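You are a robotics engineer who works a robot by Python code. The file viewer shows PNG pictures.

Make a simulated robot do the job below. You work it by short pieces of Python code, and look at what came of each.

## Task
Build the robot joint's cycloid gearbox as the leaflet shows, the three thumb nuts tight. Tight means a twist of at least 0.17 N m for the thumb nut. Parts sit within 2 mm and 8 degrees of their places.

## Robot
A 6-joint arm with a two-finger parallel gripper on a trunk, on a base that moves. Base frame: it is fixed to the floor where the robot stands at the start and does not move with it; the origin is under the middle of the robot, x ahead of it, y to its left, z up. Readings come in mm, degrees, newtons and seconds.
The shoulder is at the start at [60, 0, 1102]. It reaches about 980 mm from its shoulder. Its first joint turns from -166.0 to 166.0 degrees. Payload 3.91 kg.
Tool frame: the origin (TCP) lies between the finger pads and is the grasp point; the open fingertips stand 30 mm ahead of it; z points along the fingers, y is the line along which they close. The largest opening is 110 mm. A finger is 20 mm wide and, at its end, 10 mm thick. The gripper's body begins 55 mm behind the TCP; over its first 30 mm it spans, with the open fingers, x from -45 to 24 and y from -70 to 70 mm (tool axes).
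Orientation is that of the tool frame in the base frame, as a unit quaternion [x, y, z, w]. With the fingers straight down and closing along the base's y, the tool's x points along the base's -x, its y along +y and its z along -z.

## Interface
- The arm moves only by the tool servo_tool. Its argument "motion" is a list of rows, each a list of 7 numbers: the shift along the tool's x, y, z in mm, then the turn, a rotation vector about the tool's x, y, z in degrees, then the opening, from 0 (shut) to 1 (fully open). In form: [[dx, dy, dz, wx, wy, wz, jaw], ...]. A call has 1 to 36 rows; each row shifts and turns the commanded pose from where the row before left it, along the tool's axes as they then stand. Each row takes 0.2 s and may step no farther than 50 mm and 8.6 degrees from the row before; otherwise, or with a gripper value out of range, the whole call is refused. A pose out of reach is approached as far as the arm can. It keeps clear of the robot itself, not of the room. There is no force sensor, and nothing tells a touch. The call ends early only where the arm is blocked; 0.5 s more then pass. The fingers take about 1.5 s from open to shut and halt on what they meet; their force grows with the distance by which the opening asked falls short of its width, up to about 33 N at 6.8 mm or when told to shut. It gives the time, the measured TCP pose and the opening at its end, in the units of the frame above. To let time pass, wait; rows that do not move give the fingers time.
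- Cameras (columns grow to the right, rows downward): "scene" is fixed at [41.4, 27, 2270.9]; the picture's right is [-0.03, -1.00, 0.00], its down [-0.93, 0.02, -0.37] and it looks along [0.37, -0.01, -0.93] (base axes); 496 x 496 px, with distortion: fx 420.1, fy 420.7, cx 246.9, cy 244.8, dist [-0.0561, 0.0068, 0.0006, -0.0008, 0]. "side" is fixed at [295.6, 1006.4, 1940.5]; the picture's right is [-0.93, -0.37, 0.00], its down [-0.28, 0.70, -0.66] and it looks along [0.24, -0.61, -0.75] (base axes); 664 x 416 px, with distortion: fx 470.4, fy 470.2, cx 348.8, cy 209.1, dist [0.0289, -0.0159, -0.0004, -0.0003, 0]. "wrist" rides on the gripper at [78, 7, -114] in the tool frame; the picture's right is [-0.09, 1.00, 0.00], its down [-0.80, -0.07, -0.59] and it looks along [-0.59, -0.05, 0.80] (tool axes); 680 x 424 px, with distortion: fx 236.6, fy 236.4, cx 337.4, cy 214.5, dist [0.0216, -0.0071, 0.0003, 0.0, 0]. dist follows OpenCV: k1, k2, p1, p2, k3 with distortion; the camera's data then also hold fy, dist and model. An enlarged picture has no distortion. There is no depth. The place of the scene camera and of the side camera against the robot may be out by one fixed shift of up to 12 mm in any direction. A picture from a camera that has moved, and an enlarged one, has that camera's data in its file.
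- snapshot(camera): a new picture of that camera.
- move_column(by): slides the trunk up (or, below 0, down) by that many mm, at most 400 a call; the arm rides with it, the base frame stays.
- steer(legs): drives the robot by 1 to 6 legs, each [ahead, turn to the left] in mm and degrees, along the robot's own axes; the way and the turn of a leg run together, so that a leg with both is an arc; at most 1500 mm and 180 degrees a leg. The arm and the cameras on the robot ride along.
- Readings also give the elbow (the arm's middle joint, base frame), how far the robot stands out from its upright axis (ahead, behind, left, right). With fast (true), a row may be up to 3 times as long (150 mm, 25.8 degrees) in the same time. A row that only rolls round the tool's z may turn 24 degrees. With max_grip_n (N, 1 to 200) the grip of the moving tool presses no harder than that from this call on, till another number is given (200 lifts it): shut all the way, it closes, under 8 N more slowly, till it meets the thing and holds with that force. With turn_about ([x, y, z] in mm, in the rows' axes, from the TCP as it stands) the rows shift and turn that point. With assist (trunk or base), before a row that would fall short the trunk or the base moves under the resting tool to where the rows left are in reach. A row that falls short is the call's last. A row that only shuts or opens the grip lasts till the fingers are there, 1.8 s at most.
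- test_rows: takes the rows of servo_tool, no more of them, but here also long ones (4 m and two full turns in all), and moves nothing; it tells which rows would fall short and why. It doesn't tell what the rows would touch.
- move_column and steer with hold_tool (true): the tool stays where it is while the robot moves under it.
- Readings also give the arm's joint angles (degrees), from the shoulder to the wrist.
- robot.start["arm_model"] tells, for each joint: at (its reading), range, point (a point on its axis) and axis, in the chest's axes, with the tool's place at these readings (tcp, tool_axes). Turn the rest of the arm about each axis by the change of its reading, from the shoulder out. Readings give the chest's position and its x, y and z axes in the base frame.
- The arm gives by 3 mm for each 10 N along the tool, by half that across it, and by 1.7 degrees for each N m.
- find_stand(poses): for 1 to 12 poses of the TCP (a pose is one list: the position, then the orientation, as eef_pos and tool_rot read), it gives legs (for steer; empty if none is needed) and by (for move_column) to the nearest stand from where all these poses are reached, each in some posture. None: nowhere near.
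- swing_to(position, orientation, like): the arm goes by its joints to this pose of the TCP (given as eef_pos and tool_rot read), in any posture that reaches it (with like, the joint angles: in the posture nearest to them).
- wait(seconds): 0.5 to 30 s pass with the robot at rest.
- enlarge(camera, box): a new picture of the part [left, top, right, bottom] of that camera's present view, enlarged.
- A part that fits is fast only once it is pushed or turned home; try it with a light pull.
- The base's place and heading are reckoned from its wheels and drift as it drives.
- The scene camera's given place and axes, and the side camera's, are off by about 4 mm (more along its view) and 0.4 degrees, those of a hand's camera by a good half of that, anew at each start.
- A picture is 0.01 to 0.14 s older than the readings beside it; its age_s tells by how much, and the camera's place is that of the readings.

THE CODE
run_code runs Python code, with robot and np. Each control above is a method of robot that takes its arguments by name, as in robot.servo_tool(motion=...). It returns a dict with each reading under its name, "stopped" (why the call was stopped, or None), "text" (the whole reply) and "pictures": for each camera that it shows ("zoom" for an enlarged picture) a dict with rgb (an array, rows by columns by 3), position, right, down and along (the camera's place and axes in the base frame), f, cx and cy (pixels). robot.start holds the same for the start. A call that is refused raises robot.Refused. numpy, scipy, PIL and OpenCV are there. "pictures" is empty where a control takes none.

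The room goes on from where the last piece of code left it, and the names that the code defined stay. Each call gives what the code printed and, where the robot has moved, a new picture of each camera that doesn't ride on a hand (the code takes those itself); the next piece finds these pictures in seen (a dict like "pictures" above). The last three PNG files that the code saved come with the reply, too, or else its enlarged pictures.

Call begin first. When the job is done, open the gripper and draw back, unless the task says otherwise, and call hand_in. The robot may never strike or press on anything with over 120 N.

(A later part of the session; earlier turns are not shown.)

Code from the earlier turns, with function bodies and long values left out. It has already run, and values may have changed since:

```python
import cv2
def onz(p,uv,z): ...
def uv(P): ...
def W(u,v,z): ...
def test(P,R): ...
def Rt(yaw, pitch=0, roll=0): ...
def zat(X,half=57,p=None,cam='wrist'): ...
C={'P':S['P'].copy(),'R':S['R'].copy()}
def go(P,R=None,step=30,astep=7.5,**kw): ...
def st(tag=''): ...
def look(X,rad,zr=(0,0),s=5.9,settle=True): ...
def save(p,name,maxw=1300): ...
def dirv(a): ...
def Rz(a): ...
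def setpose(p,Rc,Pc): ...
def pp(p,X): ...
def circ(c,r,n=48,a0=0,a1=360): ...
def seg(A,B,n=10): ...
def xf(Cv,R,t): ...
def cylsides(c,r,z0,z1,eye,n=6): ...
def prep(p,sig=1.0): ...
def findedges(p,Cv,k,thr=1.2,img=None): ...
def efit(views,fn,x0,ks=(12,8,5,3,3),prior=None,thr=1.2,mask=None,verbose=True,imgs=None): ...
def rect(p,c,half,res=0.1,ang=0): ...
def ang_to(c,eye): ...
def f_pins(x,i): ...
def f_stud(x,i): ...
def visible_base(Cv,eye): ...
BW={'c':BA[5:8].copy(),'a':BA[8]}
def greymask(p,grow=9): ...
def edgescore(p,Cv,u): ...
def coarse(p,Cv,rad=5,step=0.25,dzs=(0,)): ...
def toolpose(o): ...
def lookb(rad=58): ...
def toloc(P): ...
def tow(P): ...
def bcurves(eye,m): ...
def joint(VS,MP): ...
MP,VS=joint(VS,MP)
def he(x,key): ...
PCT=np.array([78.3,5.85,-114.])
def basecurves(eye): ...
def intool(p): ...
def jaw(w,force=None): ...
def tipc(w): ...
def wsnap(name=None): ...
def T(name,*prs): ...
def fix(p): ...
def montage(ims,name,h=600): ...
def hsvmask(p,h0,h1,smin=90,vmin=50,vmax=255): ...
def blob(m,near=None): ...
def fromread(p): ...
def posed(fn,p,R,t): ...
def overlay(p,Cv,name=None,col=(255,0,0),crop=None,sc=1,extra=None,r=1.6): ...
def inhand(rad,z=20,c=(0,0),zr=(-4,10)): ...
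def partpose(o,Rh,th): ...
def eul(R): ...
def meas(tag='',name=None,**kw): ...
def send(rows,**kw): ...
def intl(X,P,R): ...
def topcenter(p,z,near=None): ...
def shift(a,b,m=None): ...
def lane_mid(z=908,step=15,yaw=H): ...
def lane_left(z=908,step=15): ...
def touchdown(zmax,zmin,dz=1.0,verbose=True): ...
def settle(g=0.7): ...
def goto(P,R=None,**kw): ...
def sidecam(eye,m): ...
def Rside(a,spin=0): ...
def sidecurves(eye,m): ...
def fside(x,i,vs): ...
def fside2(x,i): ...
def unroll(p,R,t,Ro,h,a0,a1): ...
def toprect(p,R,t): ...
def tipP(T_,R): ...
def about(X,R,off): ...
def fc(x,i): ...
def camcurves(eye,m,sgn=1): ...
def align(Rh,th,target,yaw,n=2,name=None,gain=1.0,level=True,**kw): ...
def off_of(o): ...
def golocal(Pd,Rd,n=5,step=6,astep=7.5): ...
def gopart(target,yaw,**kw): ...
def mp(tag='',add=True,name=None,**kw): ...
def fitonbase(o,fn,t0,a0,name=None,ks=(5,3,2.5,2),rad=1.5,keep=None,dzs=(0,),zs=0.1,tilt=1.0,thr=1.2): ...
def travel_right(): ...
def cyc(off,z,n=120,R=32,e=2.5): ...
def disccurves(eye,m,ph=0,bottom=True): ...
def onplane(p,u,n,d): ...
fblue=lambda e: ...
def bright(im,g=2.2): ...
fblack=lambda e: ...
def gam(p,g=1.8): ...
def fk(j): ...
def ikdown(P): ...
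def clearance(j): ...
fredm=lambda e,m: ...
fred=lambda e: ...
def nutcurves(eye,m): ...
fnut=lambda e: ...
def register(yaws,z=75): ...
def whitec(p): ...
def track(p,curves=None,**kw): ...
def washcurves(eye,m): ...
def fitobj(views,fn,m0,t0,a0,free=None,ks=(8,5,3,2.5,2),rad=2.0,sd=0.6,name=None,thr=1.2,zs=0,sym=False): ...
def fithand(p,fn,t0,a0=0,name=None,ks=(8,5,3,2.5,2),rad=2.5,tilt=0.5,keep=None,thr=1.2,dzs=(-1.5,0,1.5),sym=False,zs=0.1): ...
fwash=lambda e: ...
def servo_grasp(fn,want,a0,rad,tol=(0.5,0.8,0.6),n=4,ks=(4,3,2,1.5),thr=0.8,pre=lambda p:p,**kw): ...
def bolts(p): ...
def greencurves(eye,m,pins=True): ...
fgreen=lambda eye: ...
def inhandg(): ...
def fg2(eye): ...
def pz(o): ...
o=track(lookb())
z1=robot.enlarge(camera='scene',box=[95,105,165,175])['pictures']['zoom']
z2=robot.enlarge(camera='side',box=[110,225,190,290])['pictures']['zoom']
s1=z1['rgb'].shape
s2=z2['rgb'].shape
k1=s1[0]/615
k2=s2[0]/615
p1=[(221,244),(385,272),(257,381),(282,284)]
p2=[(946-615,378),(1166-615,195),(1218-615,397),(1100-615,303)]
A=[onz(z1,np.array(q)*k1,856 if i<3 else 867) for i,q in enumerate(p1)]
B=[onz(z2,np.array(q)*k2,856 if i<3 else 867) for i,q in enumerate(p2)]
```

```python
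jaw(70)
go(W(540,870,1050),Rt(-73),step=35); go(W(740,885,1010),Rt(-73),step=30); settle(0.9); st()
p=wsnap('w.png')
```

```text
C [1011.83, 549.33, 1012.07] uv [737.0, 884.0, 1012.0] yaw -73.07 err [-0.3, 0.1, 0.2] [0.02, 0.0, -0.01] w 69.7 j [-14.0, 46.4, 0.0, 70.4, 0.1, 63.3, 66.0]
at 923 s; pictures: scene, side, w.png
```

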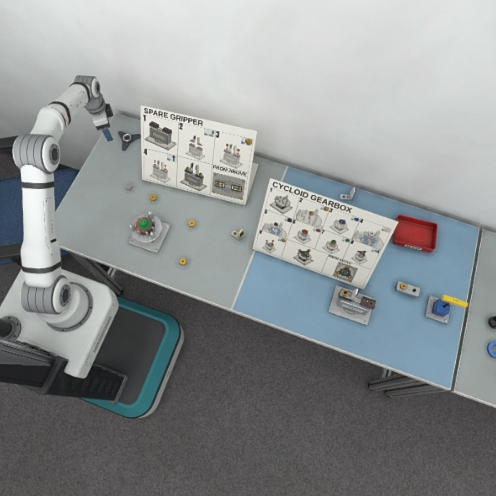

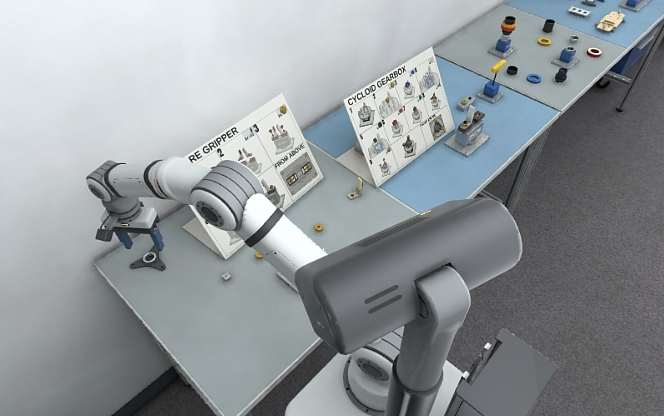

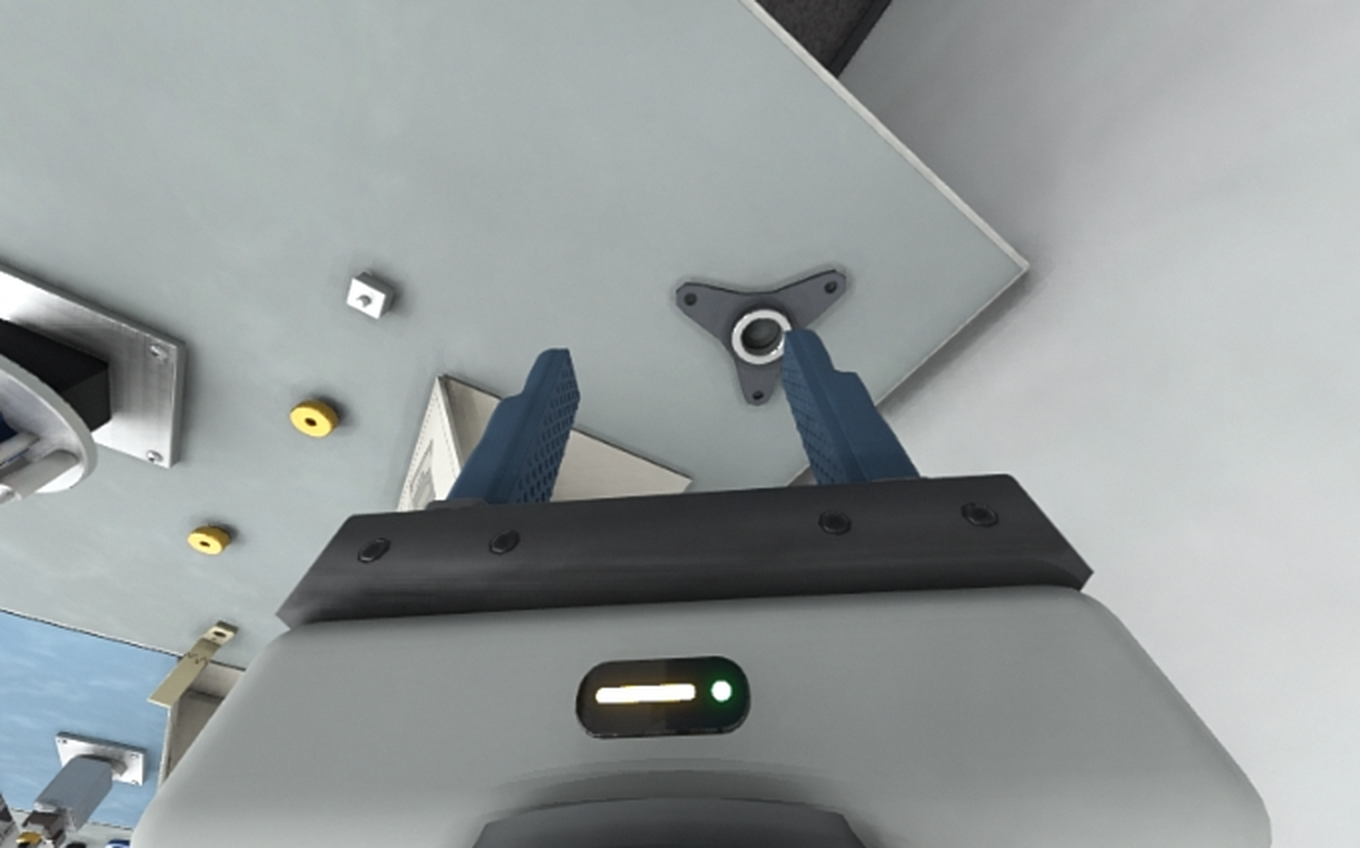

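```python
p=fix(p) if 'Pm' in p else p
hs=np.array([onz(p,np.array(q)/2,856) for q in [(691,299),(830,287),(757,395)]]); cc=hs.mean(0); print(cc,uv(cc),[round(np.degrees(np.arctan2(*(a-cc)[1::-1])),1) for a in hs],[round(np.linalg.norm(a-cc),1) for a in hs])
print('corner',uv(onz(p,np.array((1028,266))/2,851)),'leaflet',uv(onz(p,np.array((441,376))/2,851)),uv(onz(p,np.array((690,483))/2,851)))
print(test(np.r_[cc[:2],940],Rt(-73))[:200]); print(test(np.r_[cc[:2],885],Rt(-73))[:200])
jaw(100)
goto(np.r_[cc[:2],950],Rt(-73),step=15); st()
CV=[fix(look(cc,62,(-5,12)))]
save(bright(CV[0]['rgb'],1.4),'c0.png')
```

```text
[1072.34  514.81  856.  ] [806.   874.82 856.  ] [np.float64(166.5), np.float64(46.9), np.float64(-73.7)] [np.float64(46.5), np.float64(46.8), np.float64(47.0)]
corner [910.62 988.25 851.  ] leaflet [652.64 730.85 851.  ] [845.71 742.88 851.  ]
every row is in reach
every row is in reach
 C [1072.56, 514.73, 950.28] uv [807.0, 875.0, 951.0] yaw -72.94 err [0.3, -0.1, 0.4] [-0.1, -0.01, 0.09] w 99.8 j [-12.0, 61.8, 0.0, 50.2, -0.2, 67.8, 63.8]
at 928 s; pictures: scene, side, c0.png
```

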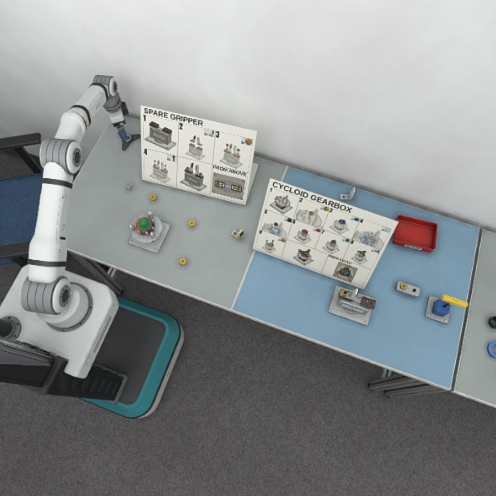

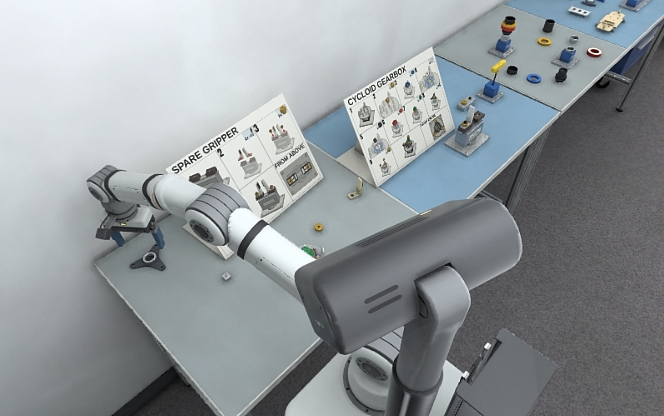

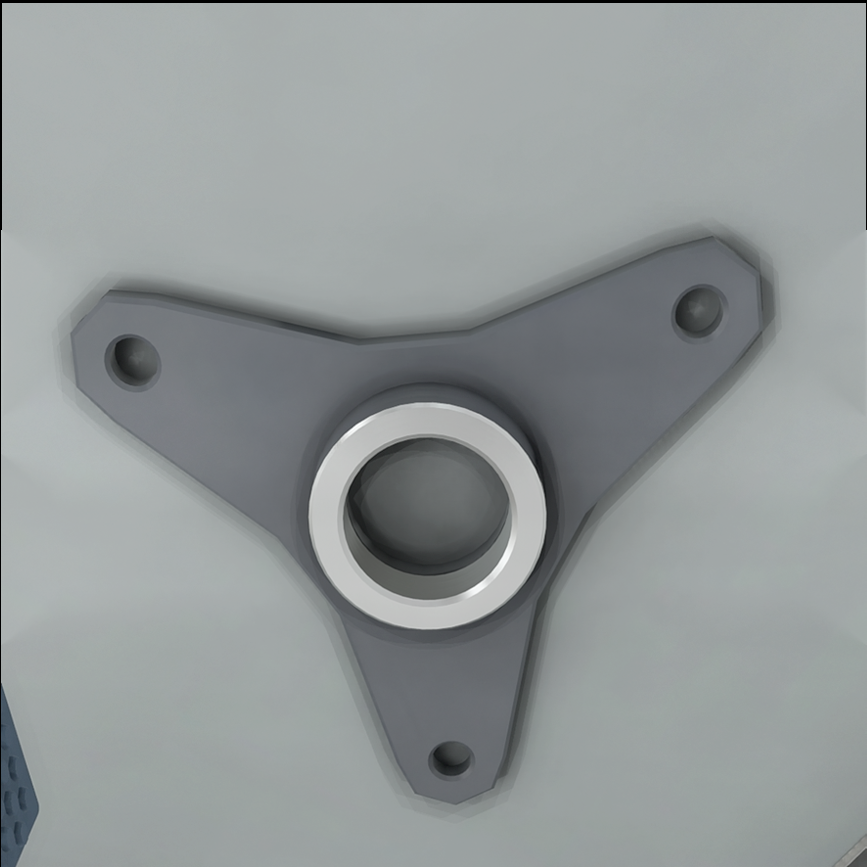

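```python
goto(np.r_[cc[:2],912]-70*dirv(-73),Rt(-73),step=15); CV.append(fix(look(cc,62,(-5,12))))
goto(np.r_[cc[:2],912],Rt(-73),step=15); CV.append(fix(look(cc,62,(-5,12)))); st()
save(bright(CV[1]['rgb'],1.4),'c1.png')
save(bright(rect(CV[2],np.r_[cc[:2],855],60,0.12,ang=-73.3),1.4),'c2.png')
```

```text
C [1071.36, 514.89, 912.36] uv [804.0, 874.0, 913.0] yaw -73.19 err [-1.5, 0.0, 0.5] [0.25, -0.01, -0.29] w 99.8 j [-11.8, 64.0, 0.0, 51.6, 0.4, 64.3, 63.9]
at 935 s; pictures: scene, side, c1.png, c2.png
```

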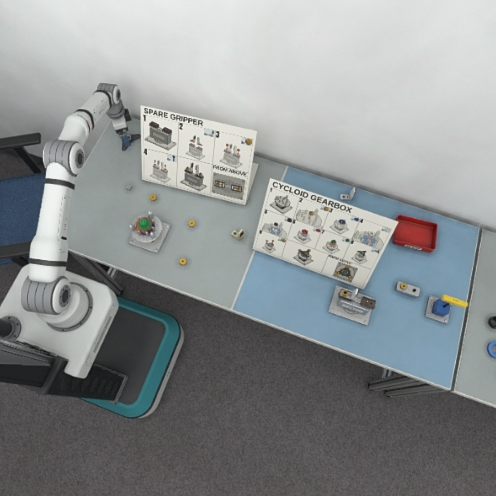

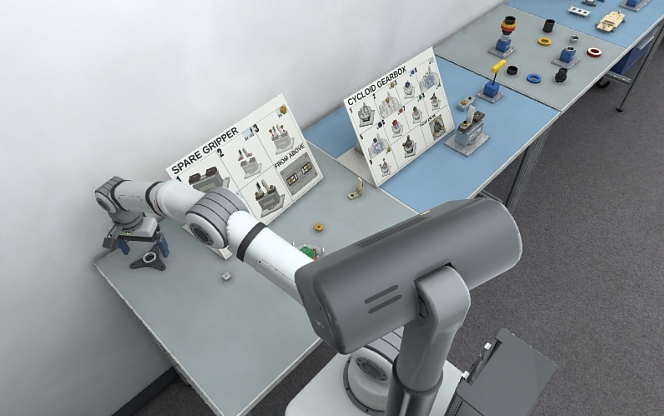

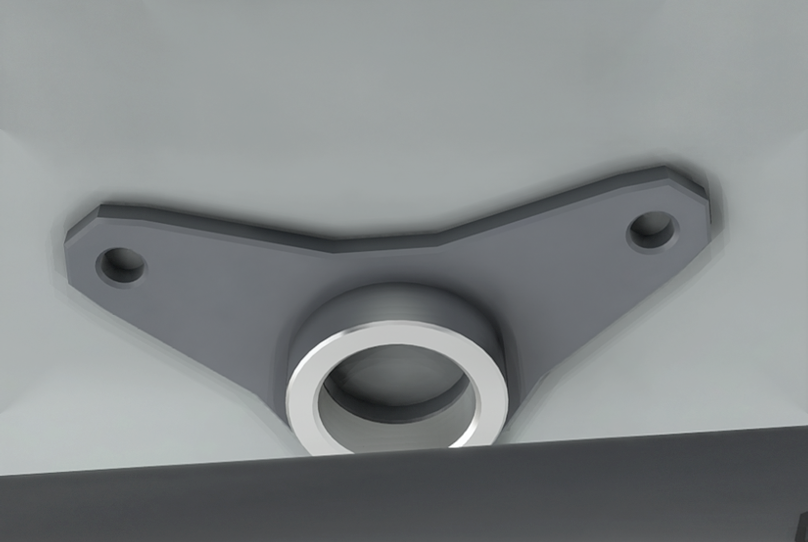

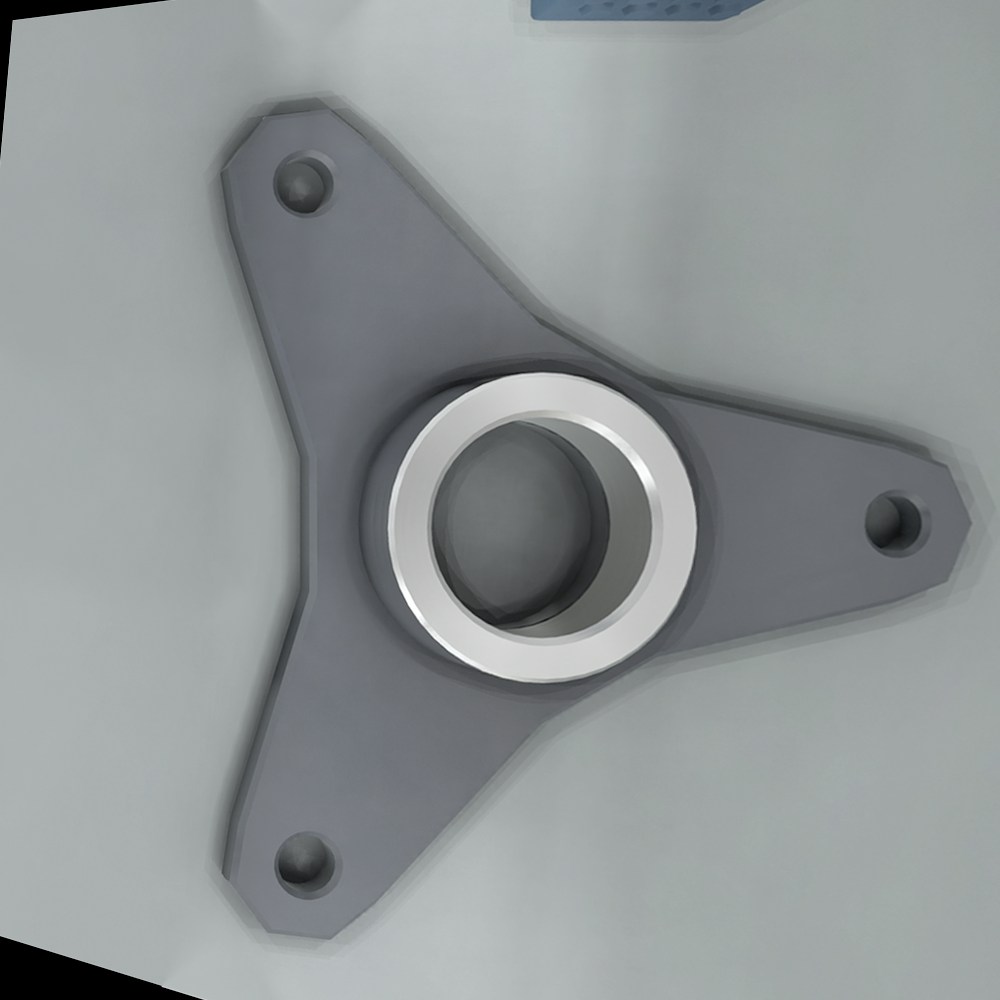

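```python
def covpoly(m):
    xa,ya,xb,yb=m[6:10]; V=[]
    for k in range(3):
        for x,y in [(xb,-yb),(xa,-ya),(52.8,-7),(56,0),(52.8,7),(xa,ya),(xb,yb)]: V.append(Rz(120*k)@[x,y,0])
    return np.array(V)
def covcurves(eye,m):
    hr,Ro,Ri,rh,ch,tk,xa,ya,xb,yb,ce=m; a=ang_to([0,0],eye)
    L=[circ([0,0,hr-0.5],Ro,60),circ([0,0,hr-0.7],Ri,24,a+115,a+245)]
    for k in range(3): L.append(circ(47*dirv(120*k)+[0,0,-ch],rh,24))
    V=covpoly(m); V0=covpoly(MC0)
    for k in range(3):
        for i,j,n in [(0,1,12),(5,6,12),(6,7,6)]:
            A,B=V[(7*k+i)%21],V[(7*k+j)%21]; A0,B0=V0[(7*k+i)%21],V0[(7*k+j)%21]; d=B0-A0; nrm=np.array([d[1],-d[0],0]); nrm/=np.linalg.norm(nrm)
            f=nrm@(eye-(A0+B0)/2)
            if abs(f)<8: continue
            z=-tk+ce if f>0 else -ce
            s=seg(A+0.1*(B-A)+[0,0,z],B-0.1*(B-A)+[0,0,z],n)
            s0=seg(A0+0.1*(B0-A0),B0-0.1*(B0-A0),n)[:,:3]; q=s0+(eye-s0)*(10.5/eye[2])
            L.append(s[np.hypot(q[:,0],q[:,1])>19.5])
    return np.vstack(L)
MC0=np.array([10,17.5,12.5,3.4,0.7,4,48,8.9,18.3,15.8,0.6])
t0=np.r_[cc[:2],855.8]+Rz(-73.3)@[0.3,-2.8,0]
CVg=[gam(p,1.4) for p in CV]
mc,tc,ac,sh=fitobj([CVg[0],CVg[2]],covcurves,MC0,t0,-73.3,free=[0,1,2,3,4,5,7,9,10],name='cfit.png',ks=(6,4,3,2),rad=3.5)
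print(mc,tc,ac,sh)
```

```text
efit n 489 of 484 med|r| 0.31 inl(<1px) 0.84
[10.07 17.46 12.49  3.37  0.54  4.44 48.    8.58 18.3  16.03 -0.08] [1069.95  513.63  855.92] -73.14547407086107 [[ 0.32 -0.17  0.35]
 [-0.32  0.16 -0.35]]
at 935 s; pictures: cfit.png
```

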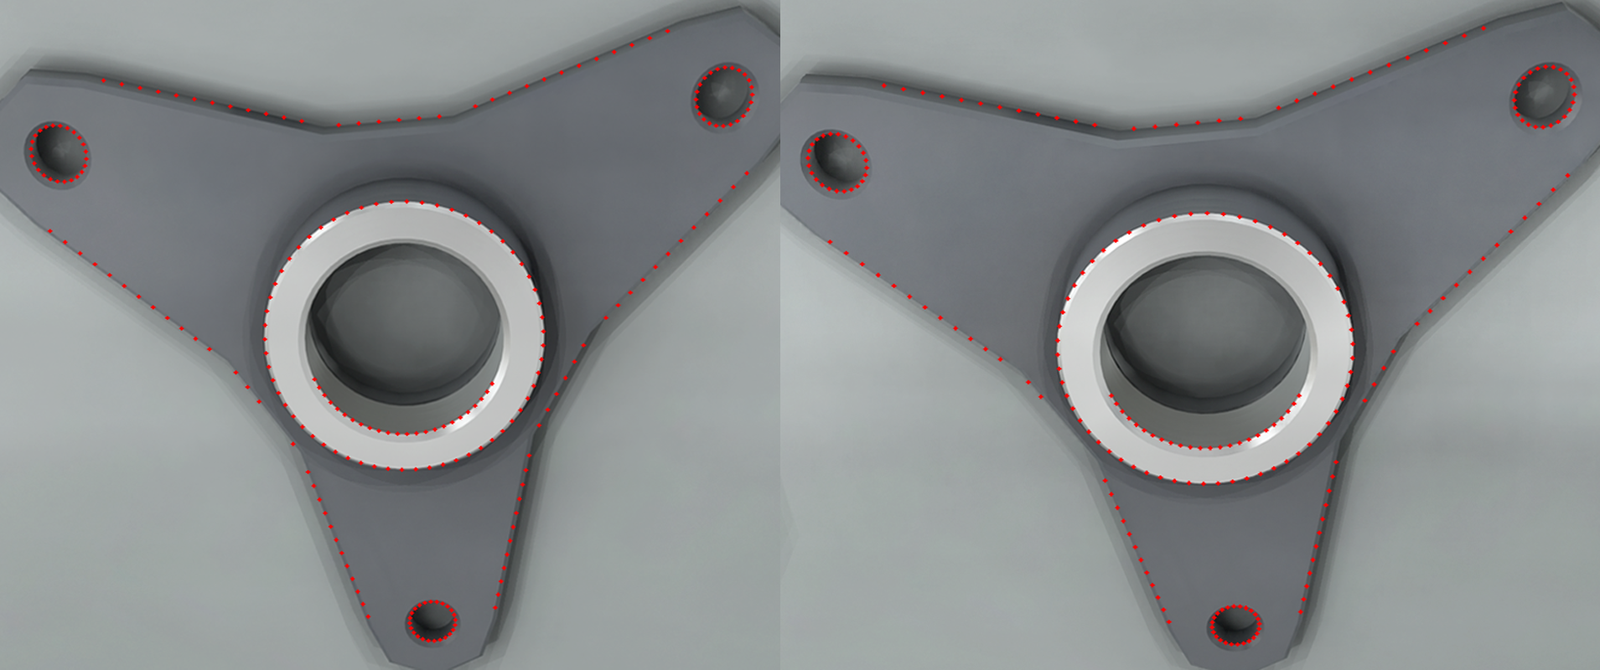

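```python
MC=np.array([10.05,17.48,12.5,3.38,0.6,4,48,8.9,18.3,15.8,0.6])
def fcov(eye):
    hr,Ro,Ri,rh,ch=MC[:5]; a=ang_to([0,0],eye)
    L=[circ([0,0,hr-0.5],Ro,26,a-62,a+62),circ([0,0,hr-0.5],Ro,16,a+140,a+220),circ([0,0,hr-0.7],Ri,20,a+120,a+240)]
    for k in range(3): L.append(circ(47*dirv(120*k)+[0,0,-ch],rh,24))
    return np.vstack(L)
def inhandc(z=29.5): return gam(inhand(58,z,(0,0),zr=(-10,4)),1.4)
jaw(52)
go(np.r_[tc[:2],900],Rt(ac),step=8)
p=inhandc(44); Rh,th=fithand(p,fcov,[0,0,44.1],180,name='ch0.png',ks=(5,3,2.5,2),tilt=0.3,thr=0.8)
want=np.array([0,-0.3,29.8])
go(C['P']+C['R']@(th-want-[0,0,1]),step=5)
p=inhandc(); Rh,th=fithand(p,fcov,want+[0,0,1],180,name='ch1.png',ks=(5,3,2.5,2),tilt=0.3,thr=0.8); st()
```

```text
efit n 137 of 134 med|r| 0.21 inl(<1px) 0.94
  in hand t [ 0.37 -0.08 44.53] rot [   0.08    0.27 -179.77]
  efit n 135 of 134 med|r| 0.23 inl(<1px) 0.93
  in hand t [ 0.52 -0.37 30.61] rot [   0.08    0.25 -179.76]
 C [1070.05, 514.05, 886.27] uv [805.0, 874.0, 886.0] yaw -73.15 err [0.5, 0.3, -0.5] [-0.09, 0.07, -0.02] w 52.1 j [-11.9, 66.0, 0.0, 51.8, -0.2, 62.2, 64.2]
at 939 s; pictures: scene, side, ch0.png, ch1.png
```

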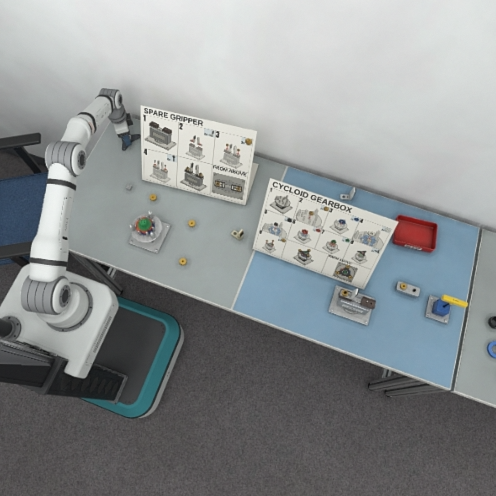

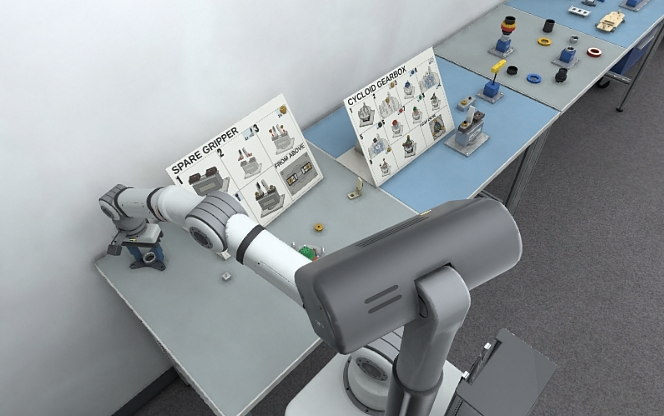

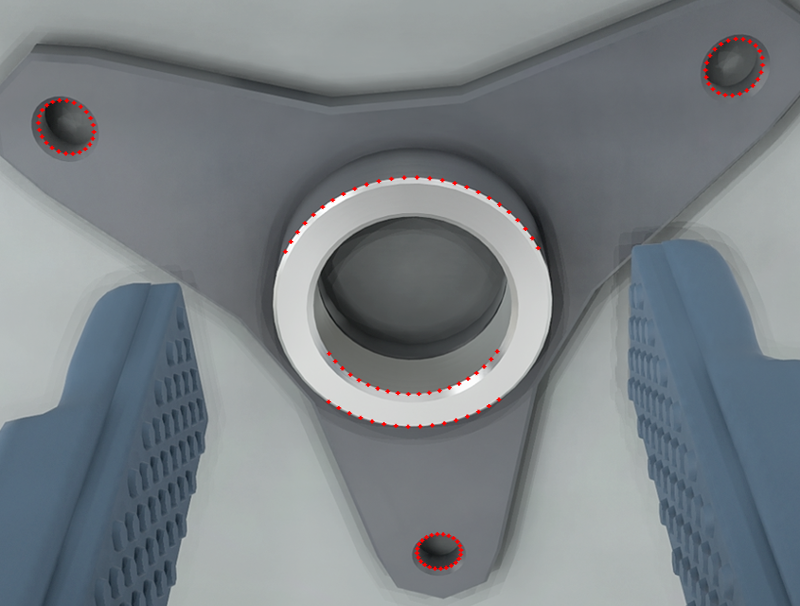

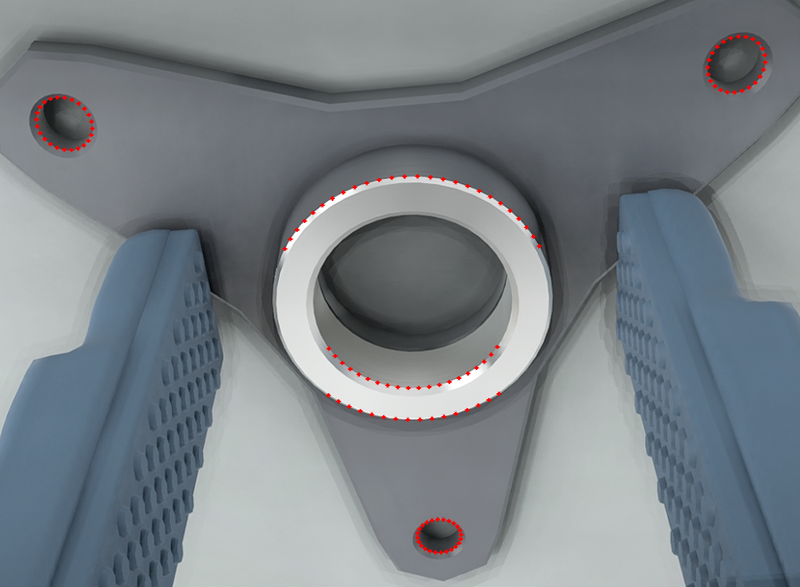

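```python
go(C['P']+C['R']@np.array([0.3,0,1.2]),step=3)
jaw(40); print(jaw(0,200))
p=inhandc(); Rh,th=fithand(p,fcov,want,180,ks=(5,3,2.5,2),tilt=0.5,thr=0.8)
go(C['P']+[0,0,12],step=4)
p=inhandc(); Rh,th=fithand(p,fcov,th,180,name='ch1.png',ks=(5,3,2.5,2),tilt=0.7,thr=0.8); st()
```

```text
34.2
  efit n 135 of 134 med|r| 0.22 inl(<1px) 0.94
  in hand t [-0.17 -0.35 29.45] rot [  -0.01    0.23 -179.67]
  efit n 136 of 134 med|r| 0.21 inl(<1px) 0.96
  in hand t [-0.17 -0.34 29.43] rot [  -0.01    0.18 -179.67]
 C [1069.97, 514.33, 897.07] uv [804.0, 873.0, 896.0] yaw -73.15 err [0.2, -0.6, -0.6] [-0.09, 0.07, -0.02] w 34.2 j [-11.9, 65.1, 0.0, 52.0, -0.1, 62.9, 64.2]
at 944 s; pictures: scene, side, ch1.png
```

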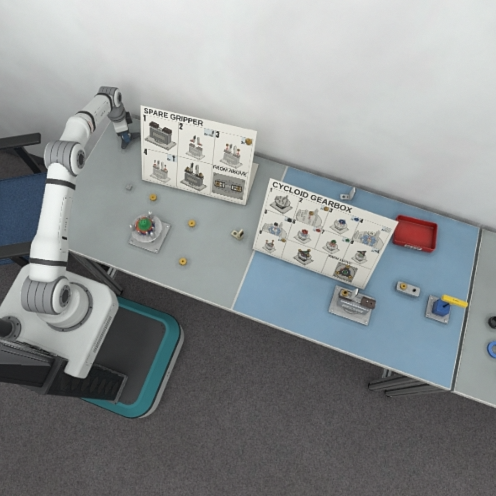

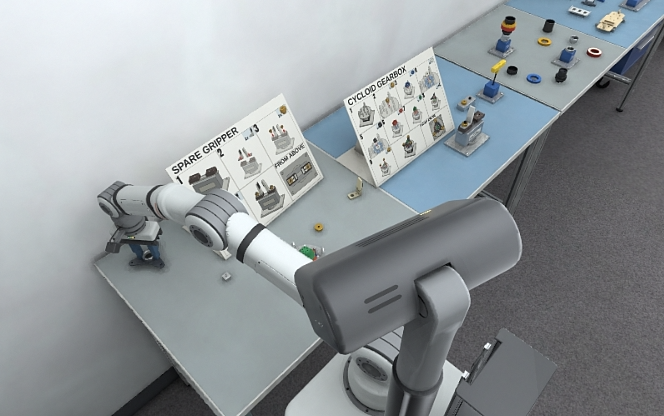

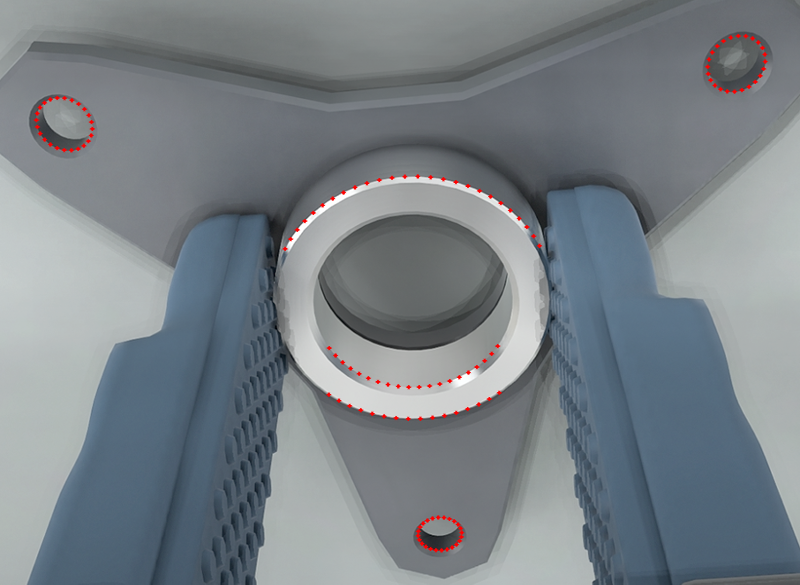

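```python
go(C['P']+[0,0,30],step=8); go(W(540,880,940),step=14); go(W(500,820,1022),Rt(-50),step=14,astep=5); go(tow([0,0,82]),Rt(BW['a']+90),step=14,astep=5); st()
from matplotlib.path import Path
```

```text
C [642.65, 396.76, 1021.84] uv [449.0, 605.0, 1023.0] yaw -21.95 err [-2.2, -0.5, 0.9] [0.02, 0.11, -0.2] w 34.2 j [18.1, 10.0, 0.0, 130.6, 0.0, 39.5, -17.1] 
Traceback (most recent call last):
  File "code114", line 2, in <module>
    from matplotlib.path import Path
ModuleNotFoundError: No module named 'matplotlib'
at 955 s; pictures: scene, side
```

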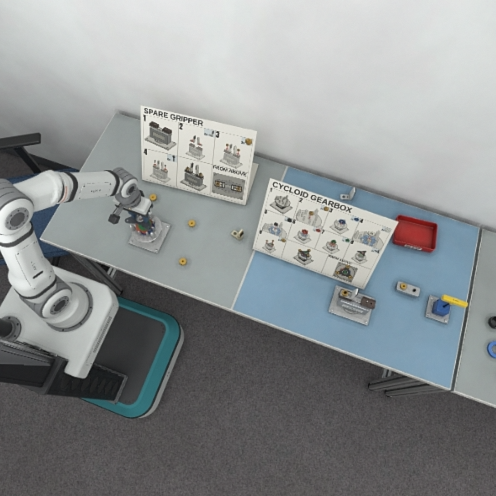

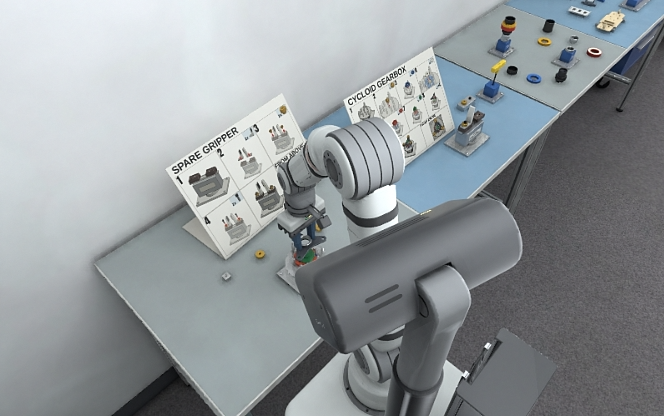

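```python
CPOLY=covpoly(MC)[:,:2].astype(np.float32)
def covmask(X,eye,Rc_,tc_,mar=1.5):
    e=Rc_.T@(eye-tc_); Y=(X-tc_)@Rc_; ok=np.ones(len(X),bool)
    for z in (0,-4):
        t=(z-Y[:,2])/(e[2]-Y[:,2]); q=Y+t[:,None]*(e-Y)
        d=np.array([cv2.pointPolygonTest(CPOLY,(float(a),float(b)),True) for a,b in q[:,:2]]); ok&=~((d>-mar)&(t>0))
    t=(10-Y[:,2])/(e[2]-Y[:,2]); q=Y+t[:,None]*(e-Y); ok&=~((np.hypot(q[:,0],q[:,1])<17.5+mar)&(t>0))
    return ok
def bc_cov(eye):
    Rt_=Rz(BW['a']).T@C['R']; Pt=eye-Rt_@PCT; Cv=basecurves(eye); a=ang_to([0,0],eye)
    return Cv[covmask(Cv[:,:3],eye,Rt_@Rh,Pt+Rt_@th)]
p=inhandc(); Rh,th=fithand(p,fcov,th,180,name='ch1.png',ks=(4,3,2.5,2),tilt=0.7,thr=0.8)
OFF=[]; o=mp('above',name='tr.png',curves=bc_cov)
```

```text
efit n 136 of 134 med|r| 0.22 inl(<1px) 0.98
  in hand t [-0.22 -0.35 29.45] rot [   0.      0.19 -179.66]
above part [ 0.82 -1.1  53.57] eul [ 0.05  0.16 90.19] dev [ 0.49 -1.33  1.01  0.02  0.05 -0.14] w 34.2 (147, 0.18)
at 956 s; pictures: scene, side, ch1.png, tr.png
```

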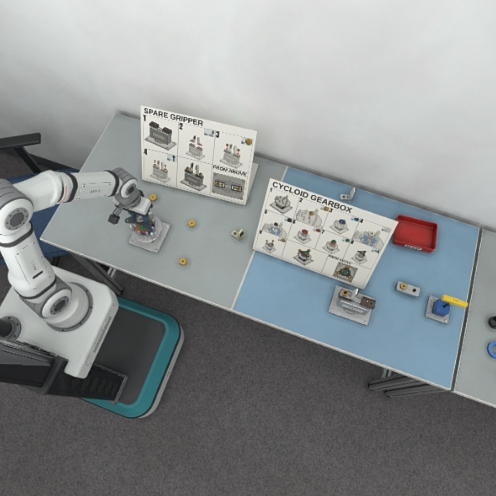

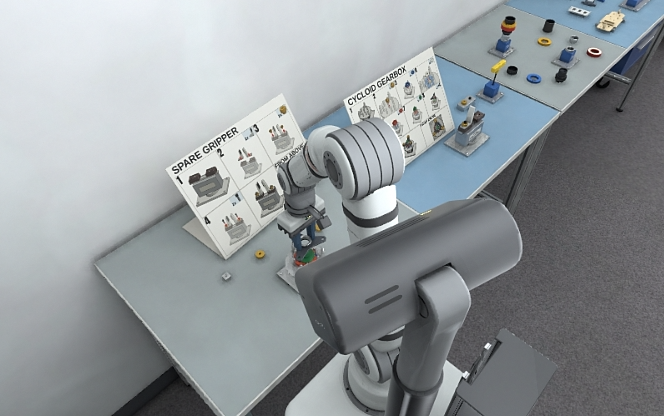

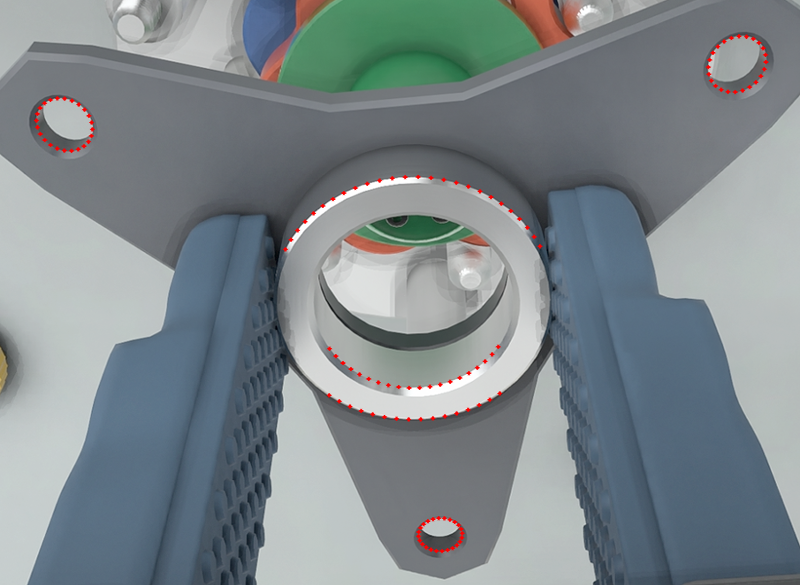

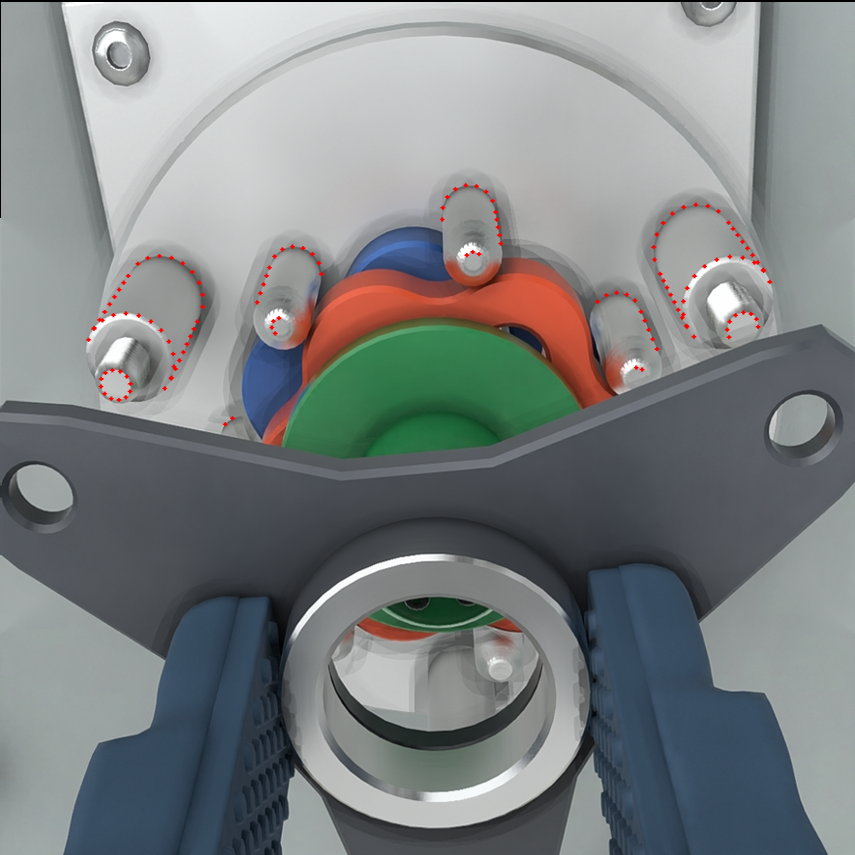

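```python
for z in [42,35,31]:
    gopart([0.15,-0.1,z],90); o=mp(str(z),curves=bc_cov)
OFF=OFF[1:]
for z in [28,25,22,20]:
    gopart([0.15,-0.1,z],90,step=3); o=mp(str(z),add=False,curves=bc_cov)
    if pz(o)[2]-z>1.8: print('lag'); break
overlay(o,o['Cv'],'tr.png'); st()
```

```text
42 part [-1.35  0.76 43.02] eul [ 0.03  0.14 90.18] dev [-1.49  0.94  1.02 -0.14  0.03  0.18] w 34.2 (137, 0.22)
35 part [ 0.34 -0.49 34.94] eul [ 0.03  0.17 90.18] dev [ 0.21 -0.31 -0.06 -0.17  0.03  0.18] w 34.2 (116, 0.19)
31 part [ 0.37 -0.3  30.32] eul [ 0.05  0.13 89.7 ] dev [ 0.24 -0.13 -0.68 -0.13  0.05 -0.3 ] w 34.2 (112, 0.2)
28 part [ 0.37 -0.18 27.92] eul [ 0.05  0.13 89.7 ] dev [ 0.25 -0.01 -0.08 -0.13  0.05 -0.3 ] w 34.2 (112, 0.2)
25 part [ 0.42  0.21 23.88] eul [ 0.05  0.11 89.69] dev [ 0.29  0.37 -1.12 -0.11  0.05 -0.31] w 34.2 (102, 0.2)
22 part [ 0.45  0.4  20.36] eul [ 0.06  0.16 89.7 ] dev [ 0.33  0.58 -1.63 -0.16  0.06 -0.3 ] w 34.2 (101, 0.2)
20 part [ 0.46  0.58 18.26] eul [ 0.05  0.16 89.7 ] dev [ 0.34  0.76 -1.73 -0.16  0.05 -0.3 ] w 34.2 (96, 0.2)
 C [643.05, 396.47, 987.84] uv [451.0, 605.0, 988.0] yaw -22.25 err [-0.2, -1.5, 0.5] [0.23, 0.32, -0.35] w 34.2 j [17.9, 14.4, 0.0, 132.1, 0.0, 33.6, -16.4]
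at 965 s; pictures: scene, side, tr.png
```

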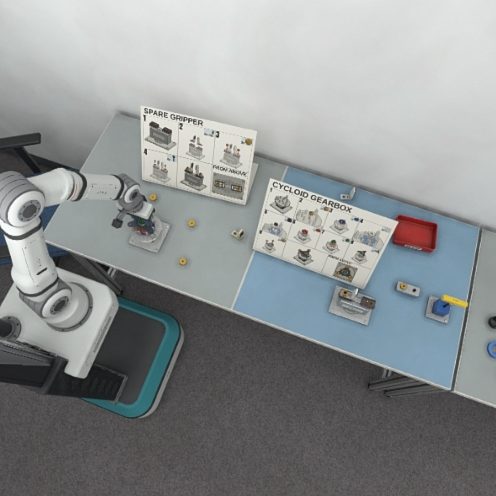

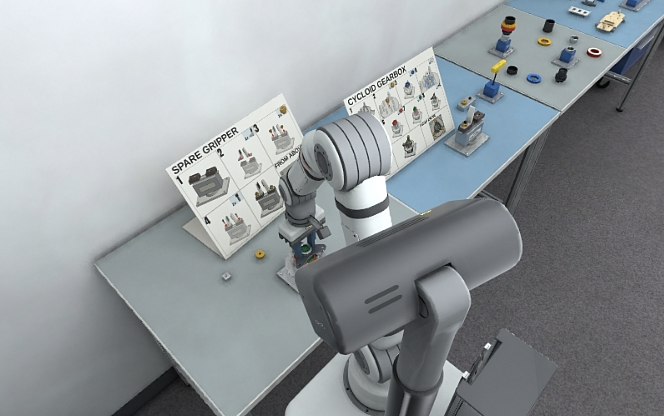

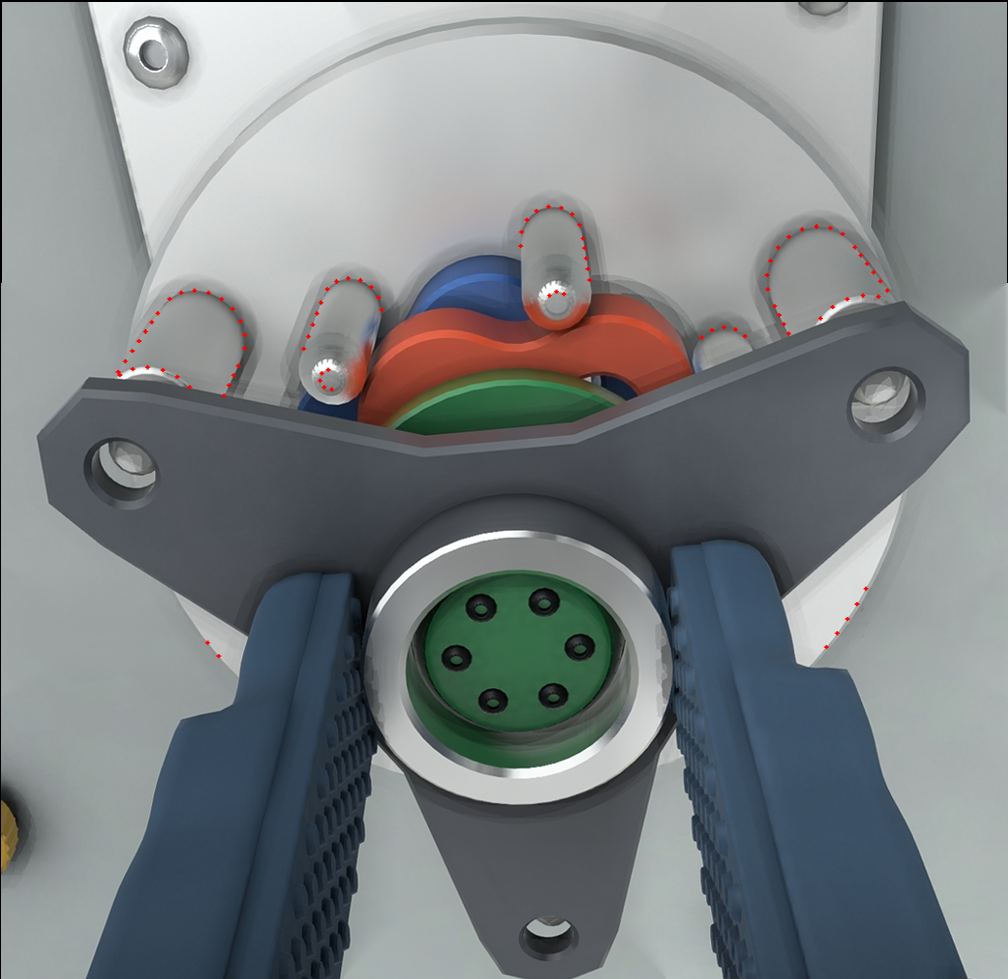

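```python
for z in [18,15.5,13,10.5,8.5,7,5.8,4.5]:
    gopart([-0.1,-0.5,z],90.2,step=3); o=mp(str(z),add=False,curves=bc_cov)
    if pz(o)[2]-z>1.5: print('lag'); break
overlay(o,o['Cv'],'tr.png'); st()
p=inhandc(); R2,t2=fithand(p,fcov,th,180,ks=(4,3,2.5,2),tilt=0.7,thr=0.8); print(partpose(o,R2,t2)[1],eul(partpose(o,R2,t2)[0]))
```

```text
18 part [ 0.62 -0.25 16.92] eul [ 0.31 -0.36 90.13] dev [ 0.88  0.07 -1.09  0.36  0.31 -0.07] w 34.2 (81, 0.2)
15.5 part [ 0.61 -0.13 14.41] eul [ 0.24 -0.41 90.21] dev [ 0.83  0.15 -1.09  0.41  0.24  0.01] w 34.2 (83, 0.18)
13 part [-0.35 -0.34 12.11] eul [ 0.21 -0.3  90.22] dev [-0.14  0.   -0.89  0.3   0.21  0.02] w 34.2 (93, 0.17)
10.5 part [-0.37 -0.2   9.95] eul [ 0.18 -0.32 90.21] dev [-0.17  0.14 -0.55  0.32  0.18  0.02] w 34.2 (106, 0.16)
8.5 part [-0.05 -0.56  8.34] eul [ 0.16 -0.33 90.17] dev [ 0.13 -0.23 -0.16  0.33  0.16 -0.03] w 34.2 (105, 0.18)
7 part [ 0.34 -0.49  8.04] eul [ 0.04 -0.2  90.15] dev [ 0.46 -0.09  1.04  0.2   0.04 -0.05] w 34.2 (107, 0.19)
5.8 part [ 0.32 -0.54  7.96] eul [ 0.01 -0.21 90.12] dev [ 0.43 -0.15  2.16  0.21  0.01 -0.08] w 34.2 (107, 0.2)
lag
 C [642.77, 396.86, 973.64] uv [449.0, 604.0, 978.0] yaw -22.05 err [-2.2, -1.6, 4.2] [-0.04, 0.14, -0.1] w 34.2 j [18.0, 15.6, 0.0, 132.8, 0.2, 31.3, -17.1] 
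  efit n 115 of 134 med|r| 0.33 inl(<1px) 0.83
  in hand t [-0.18 -0.34 29.36] rot [   0.04    0.38 -179.67]
[ 0.3  -0.57  8.05] [ 0.04 -0.02 90.11]
at 972 s; pictures: scene, side, tr.png
```

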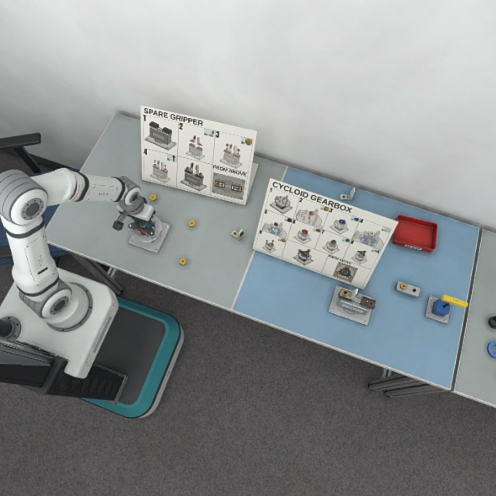

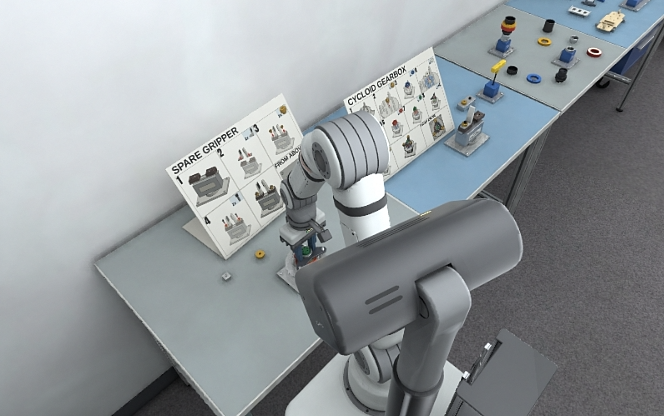

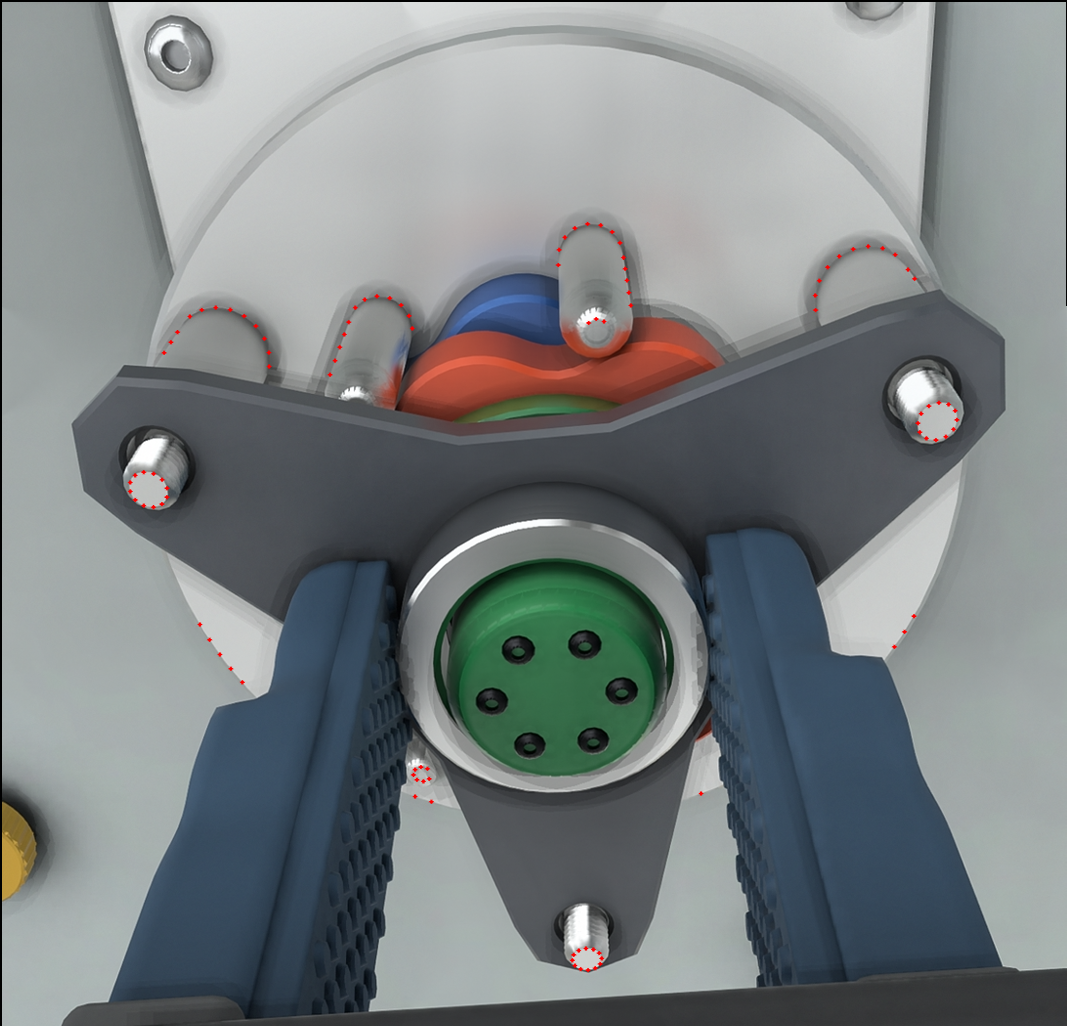

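```python
gopart([0.1,-0.3,7.5],90.1,step=3); jaw(46); go(C['P']+[0,0,35],step=10); jaw(70)
COVR,COVT=Rz(90.1),np.array([0.2,-0.3,8.0])
def bc_fix(eye):
    Cv=basecurves(eye); return Cv[covmask(Cv[:,:3],eye,COVR,COVT)]
o=track(lookb(),curves=bc_fix); print(o['q']); COVR,COVT=fitonbase(gam(o,1.4),fcov,COVT,90.1,name='cb.png',thr=0.8,ks=(4,3,2,1.5))
print(MP)
# oblique view from local 270 side is too near the robot; use local 180 side
Ro=Rt(BW['a']+30,30); Po=tow(np.r_[95*dirv(210)[:2],62])
print(test(Po+[0,0,40],Ro)[:300]); print(test(Po,Ro)[:300]); print(uv(Po))
```

```text
(134, 0.14)
  efit n 94 of 113 med|r| 0.19 inl(<1px) 0.95
  on base t [-0.37 -0.47  8.05] eul [ 0.12 -0.03 90.  ]
[-27.4    3.98   5.97   2.89   5.95  14.2    1.95 -27.32  54.97  46.99   1.16  -4.  ]
would fall short: row 4, 5 (row 4: joint 3 at its end (1 is at the shoulder); short by 10.0 mm and 7.0 degrees; the last pose is in reach with the trunk moved by -50.0 mm; with assist the robot looks for a place from which the rows are in reach)
would fall short: row 4, 5 (row 4: joint 3 at its end (1 is at the shoulder); short by 21.0 mm and 14.0 degrees; the last pose is in reach with the trunk moved by -50.0 mm; with assist the robot looks for a place from which the rows are in reach)
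[ 403.27  688.74 1001.84]
at 977 s; pictures: scene, side, cb.png
```

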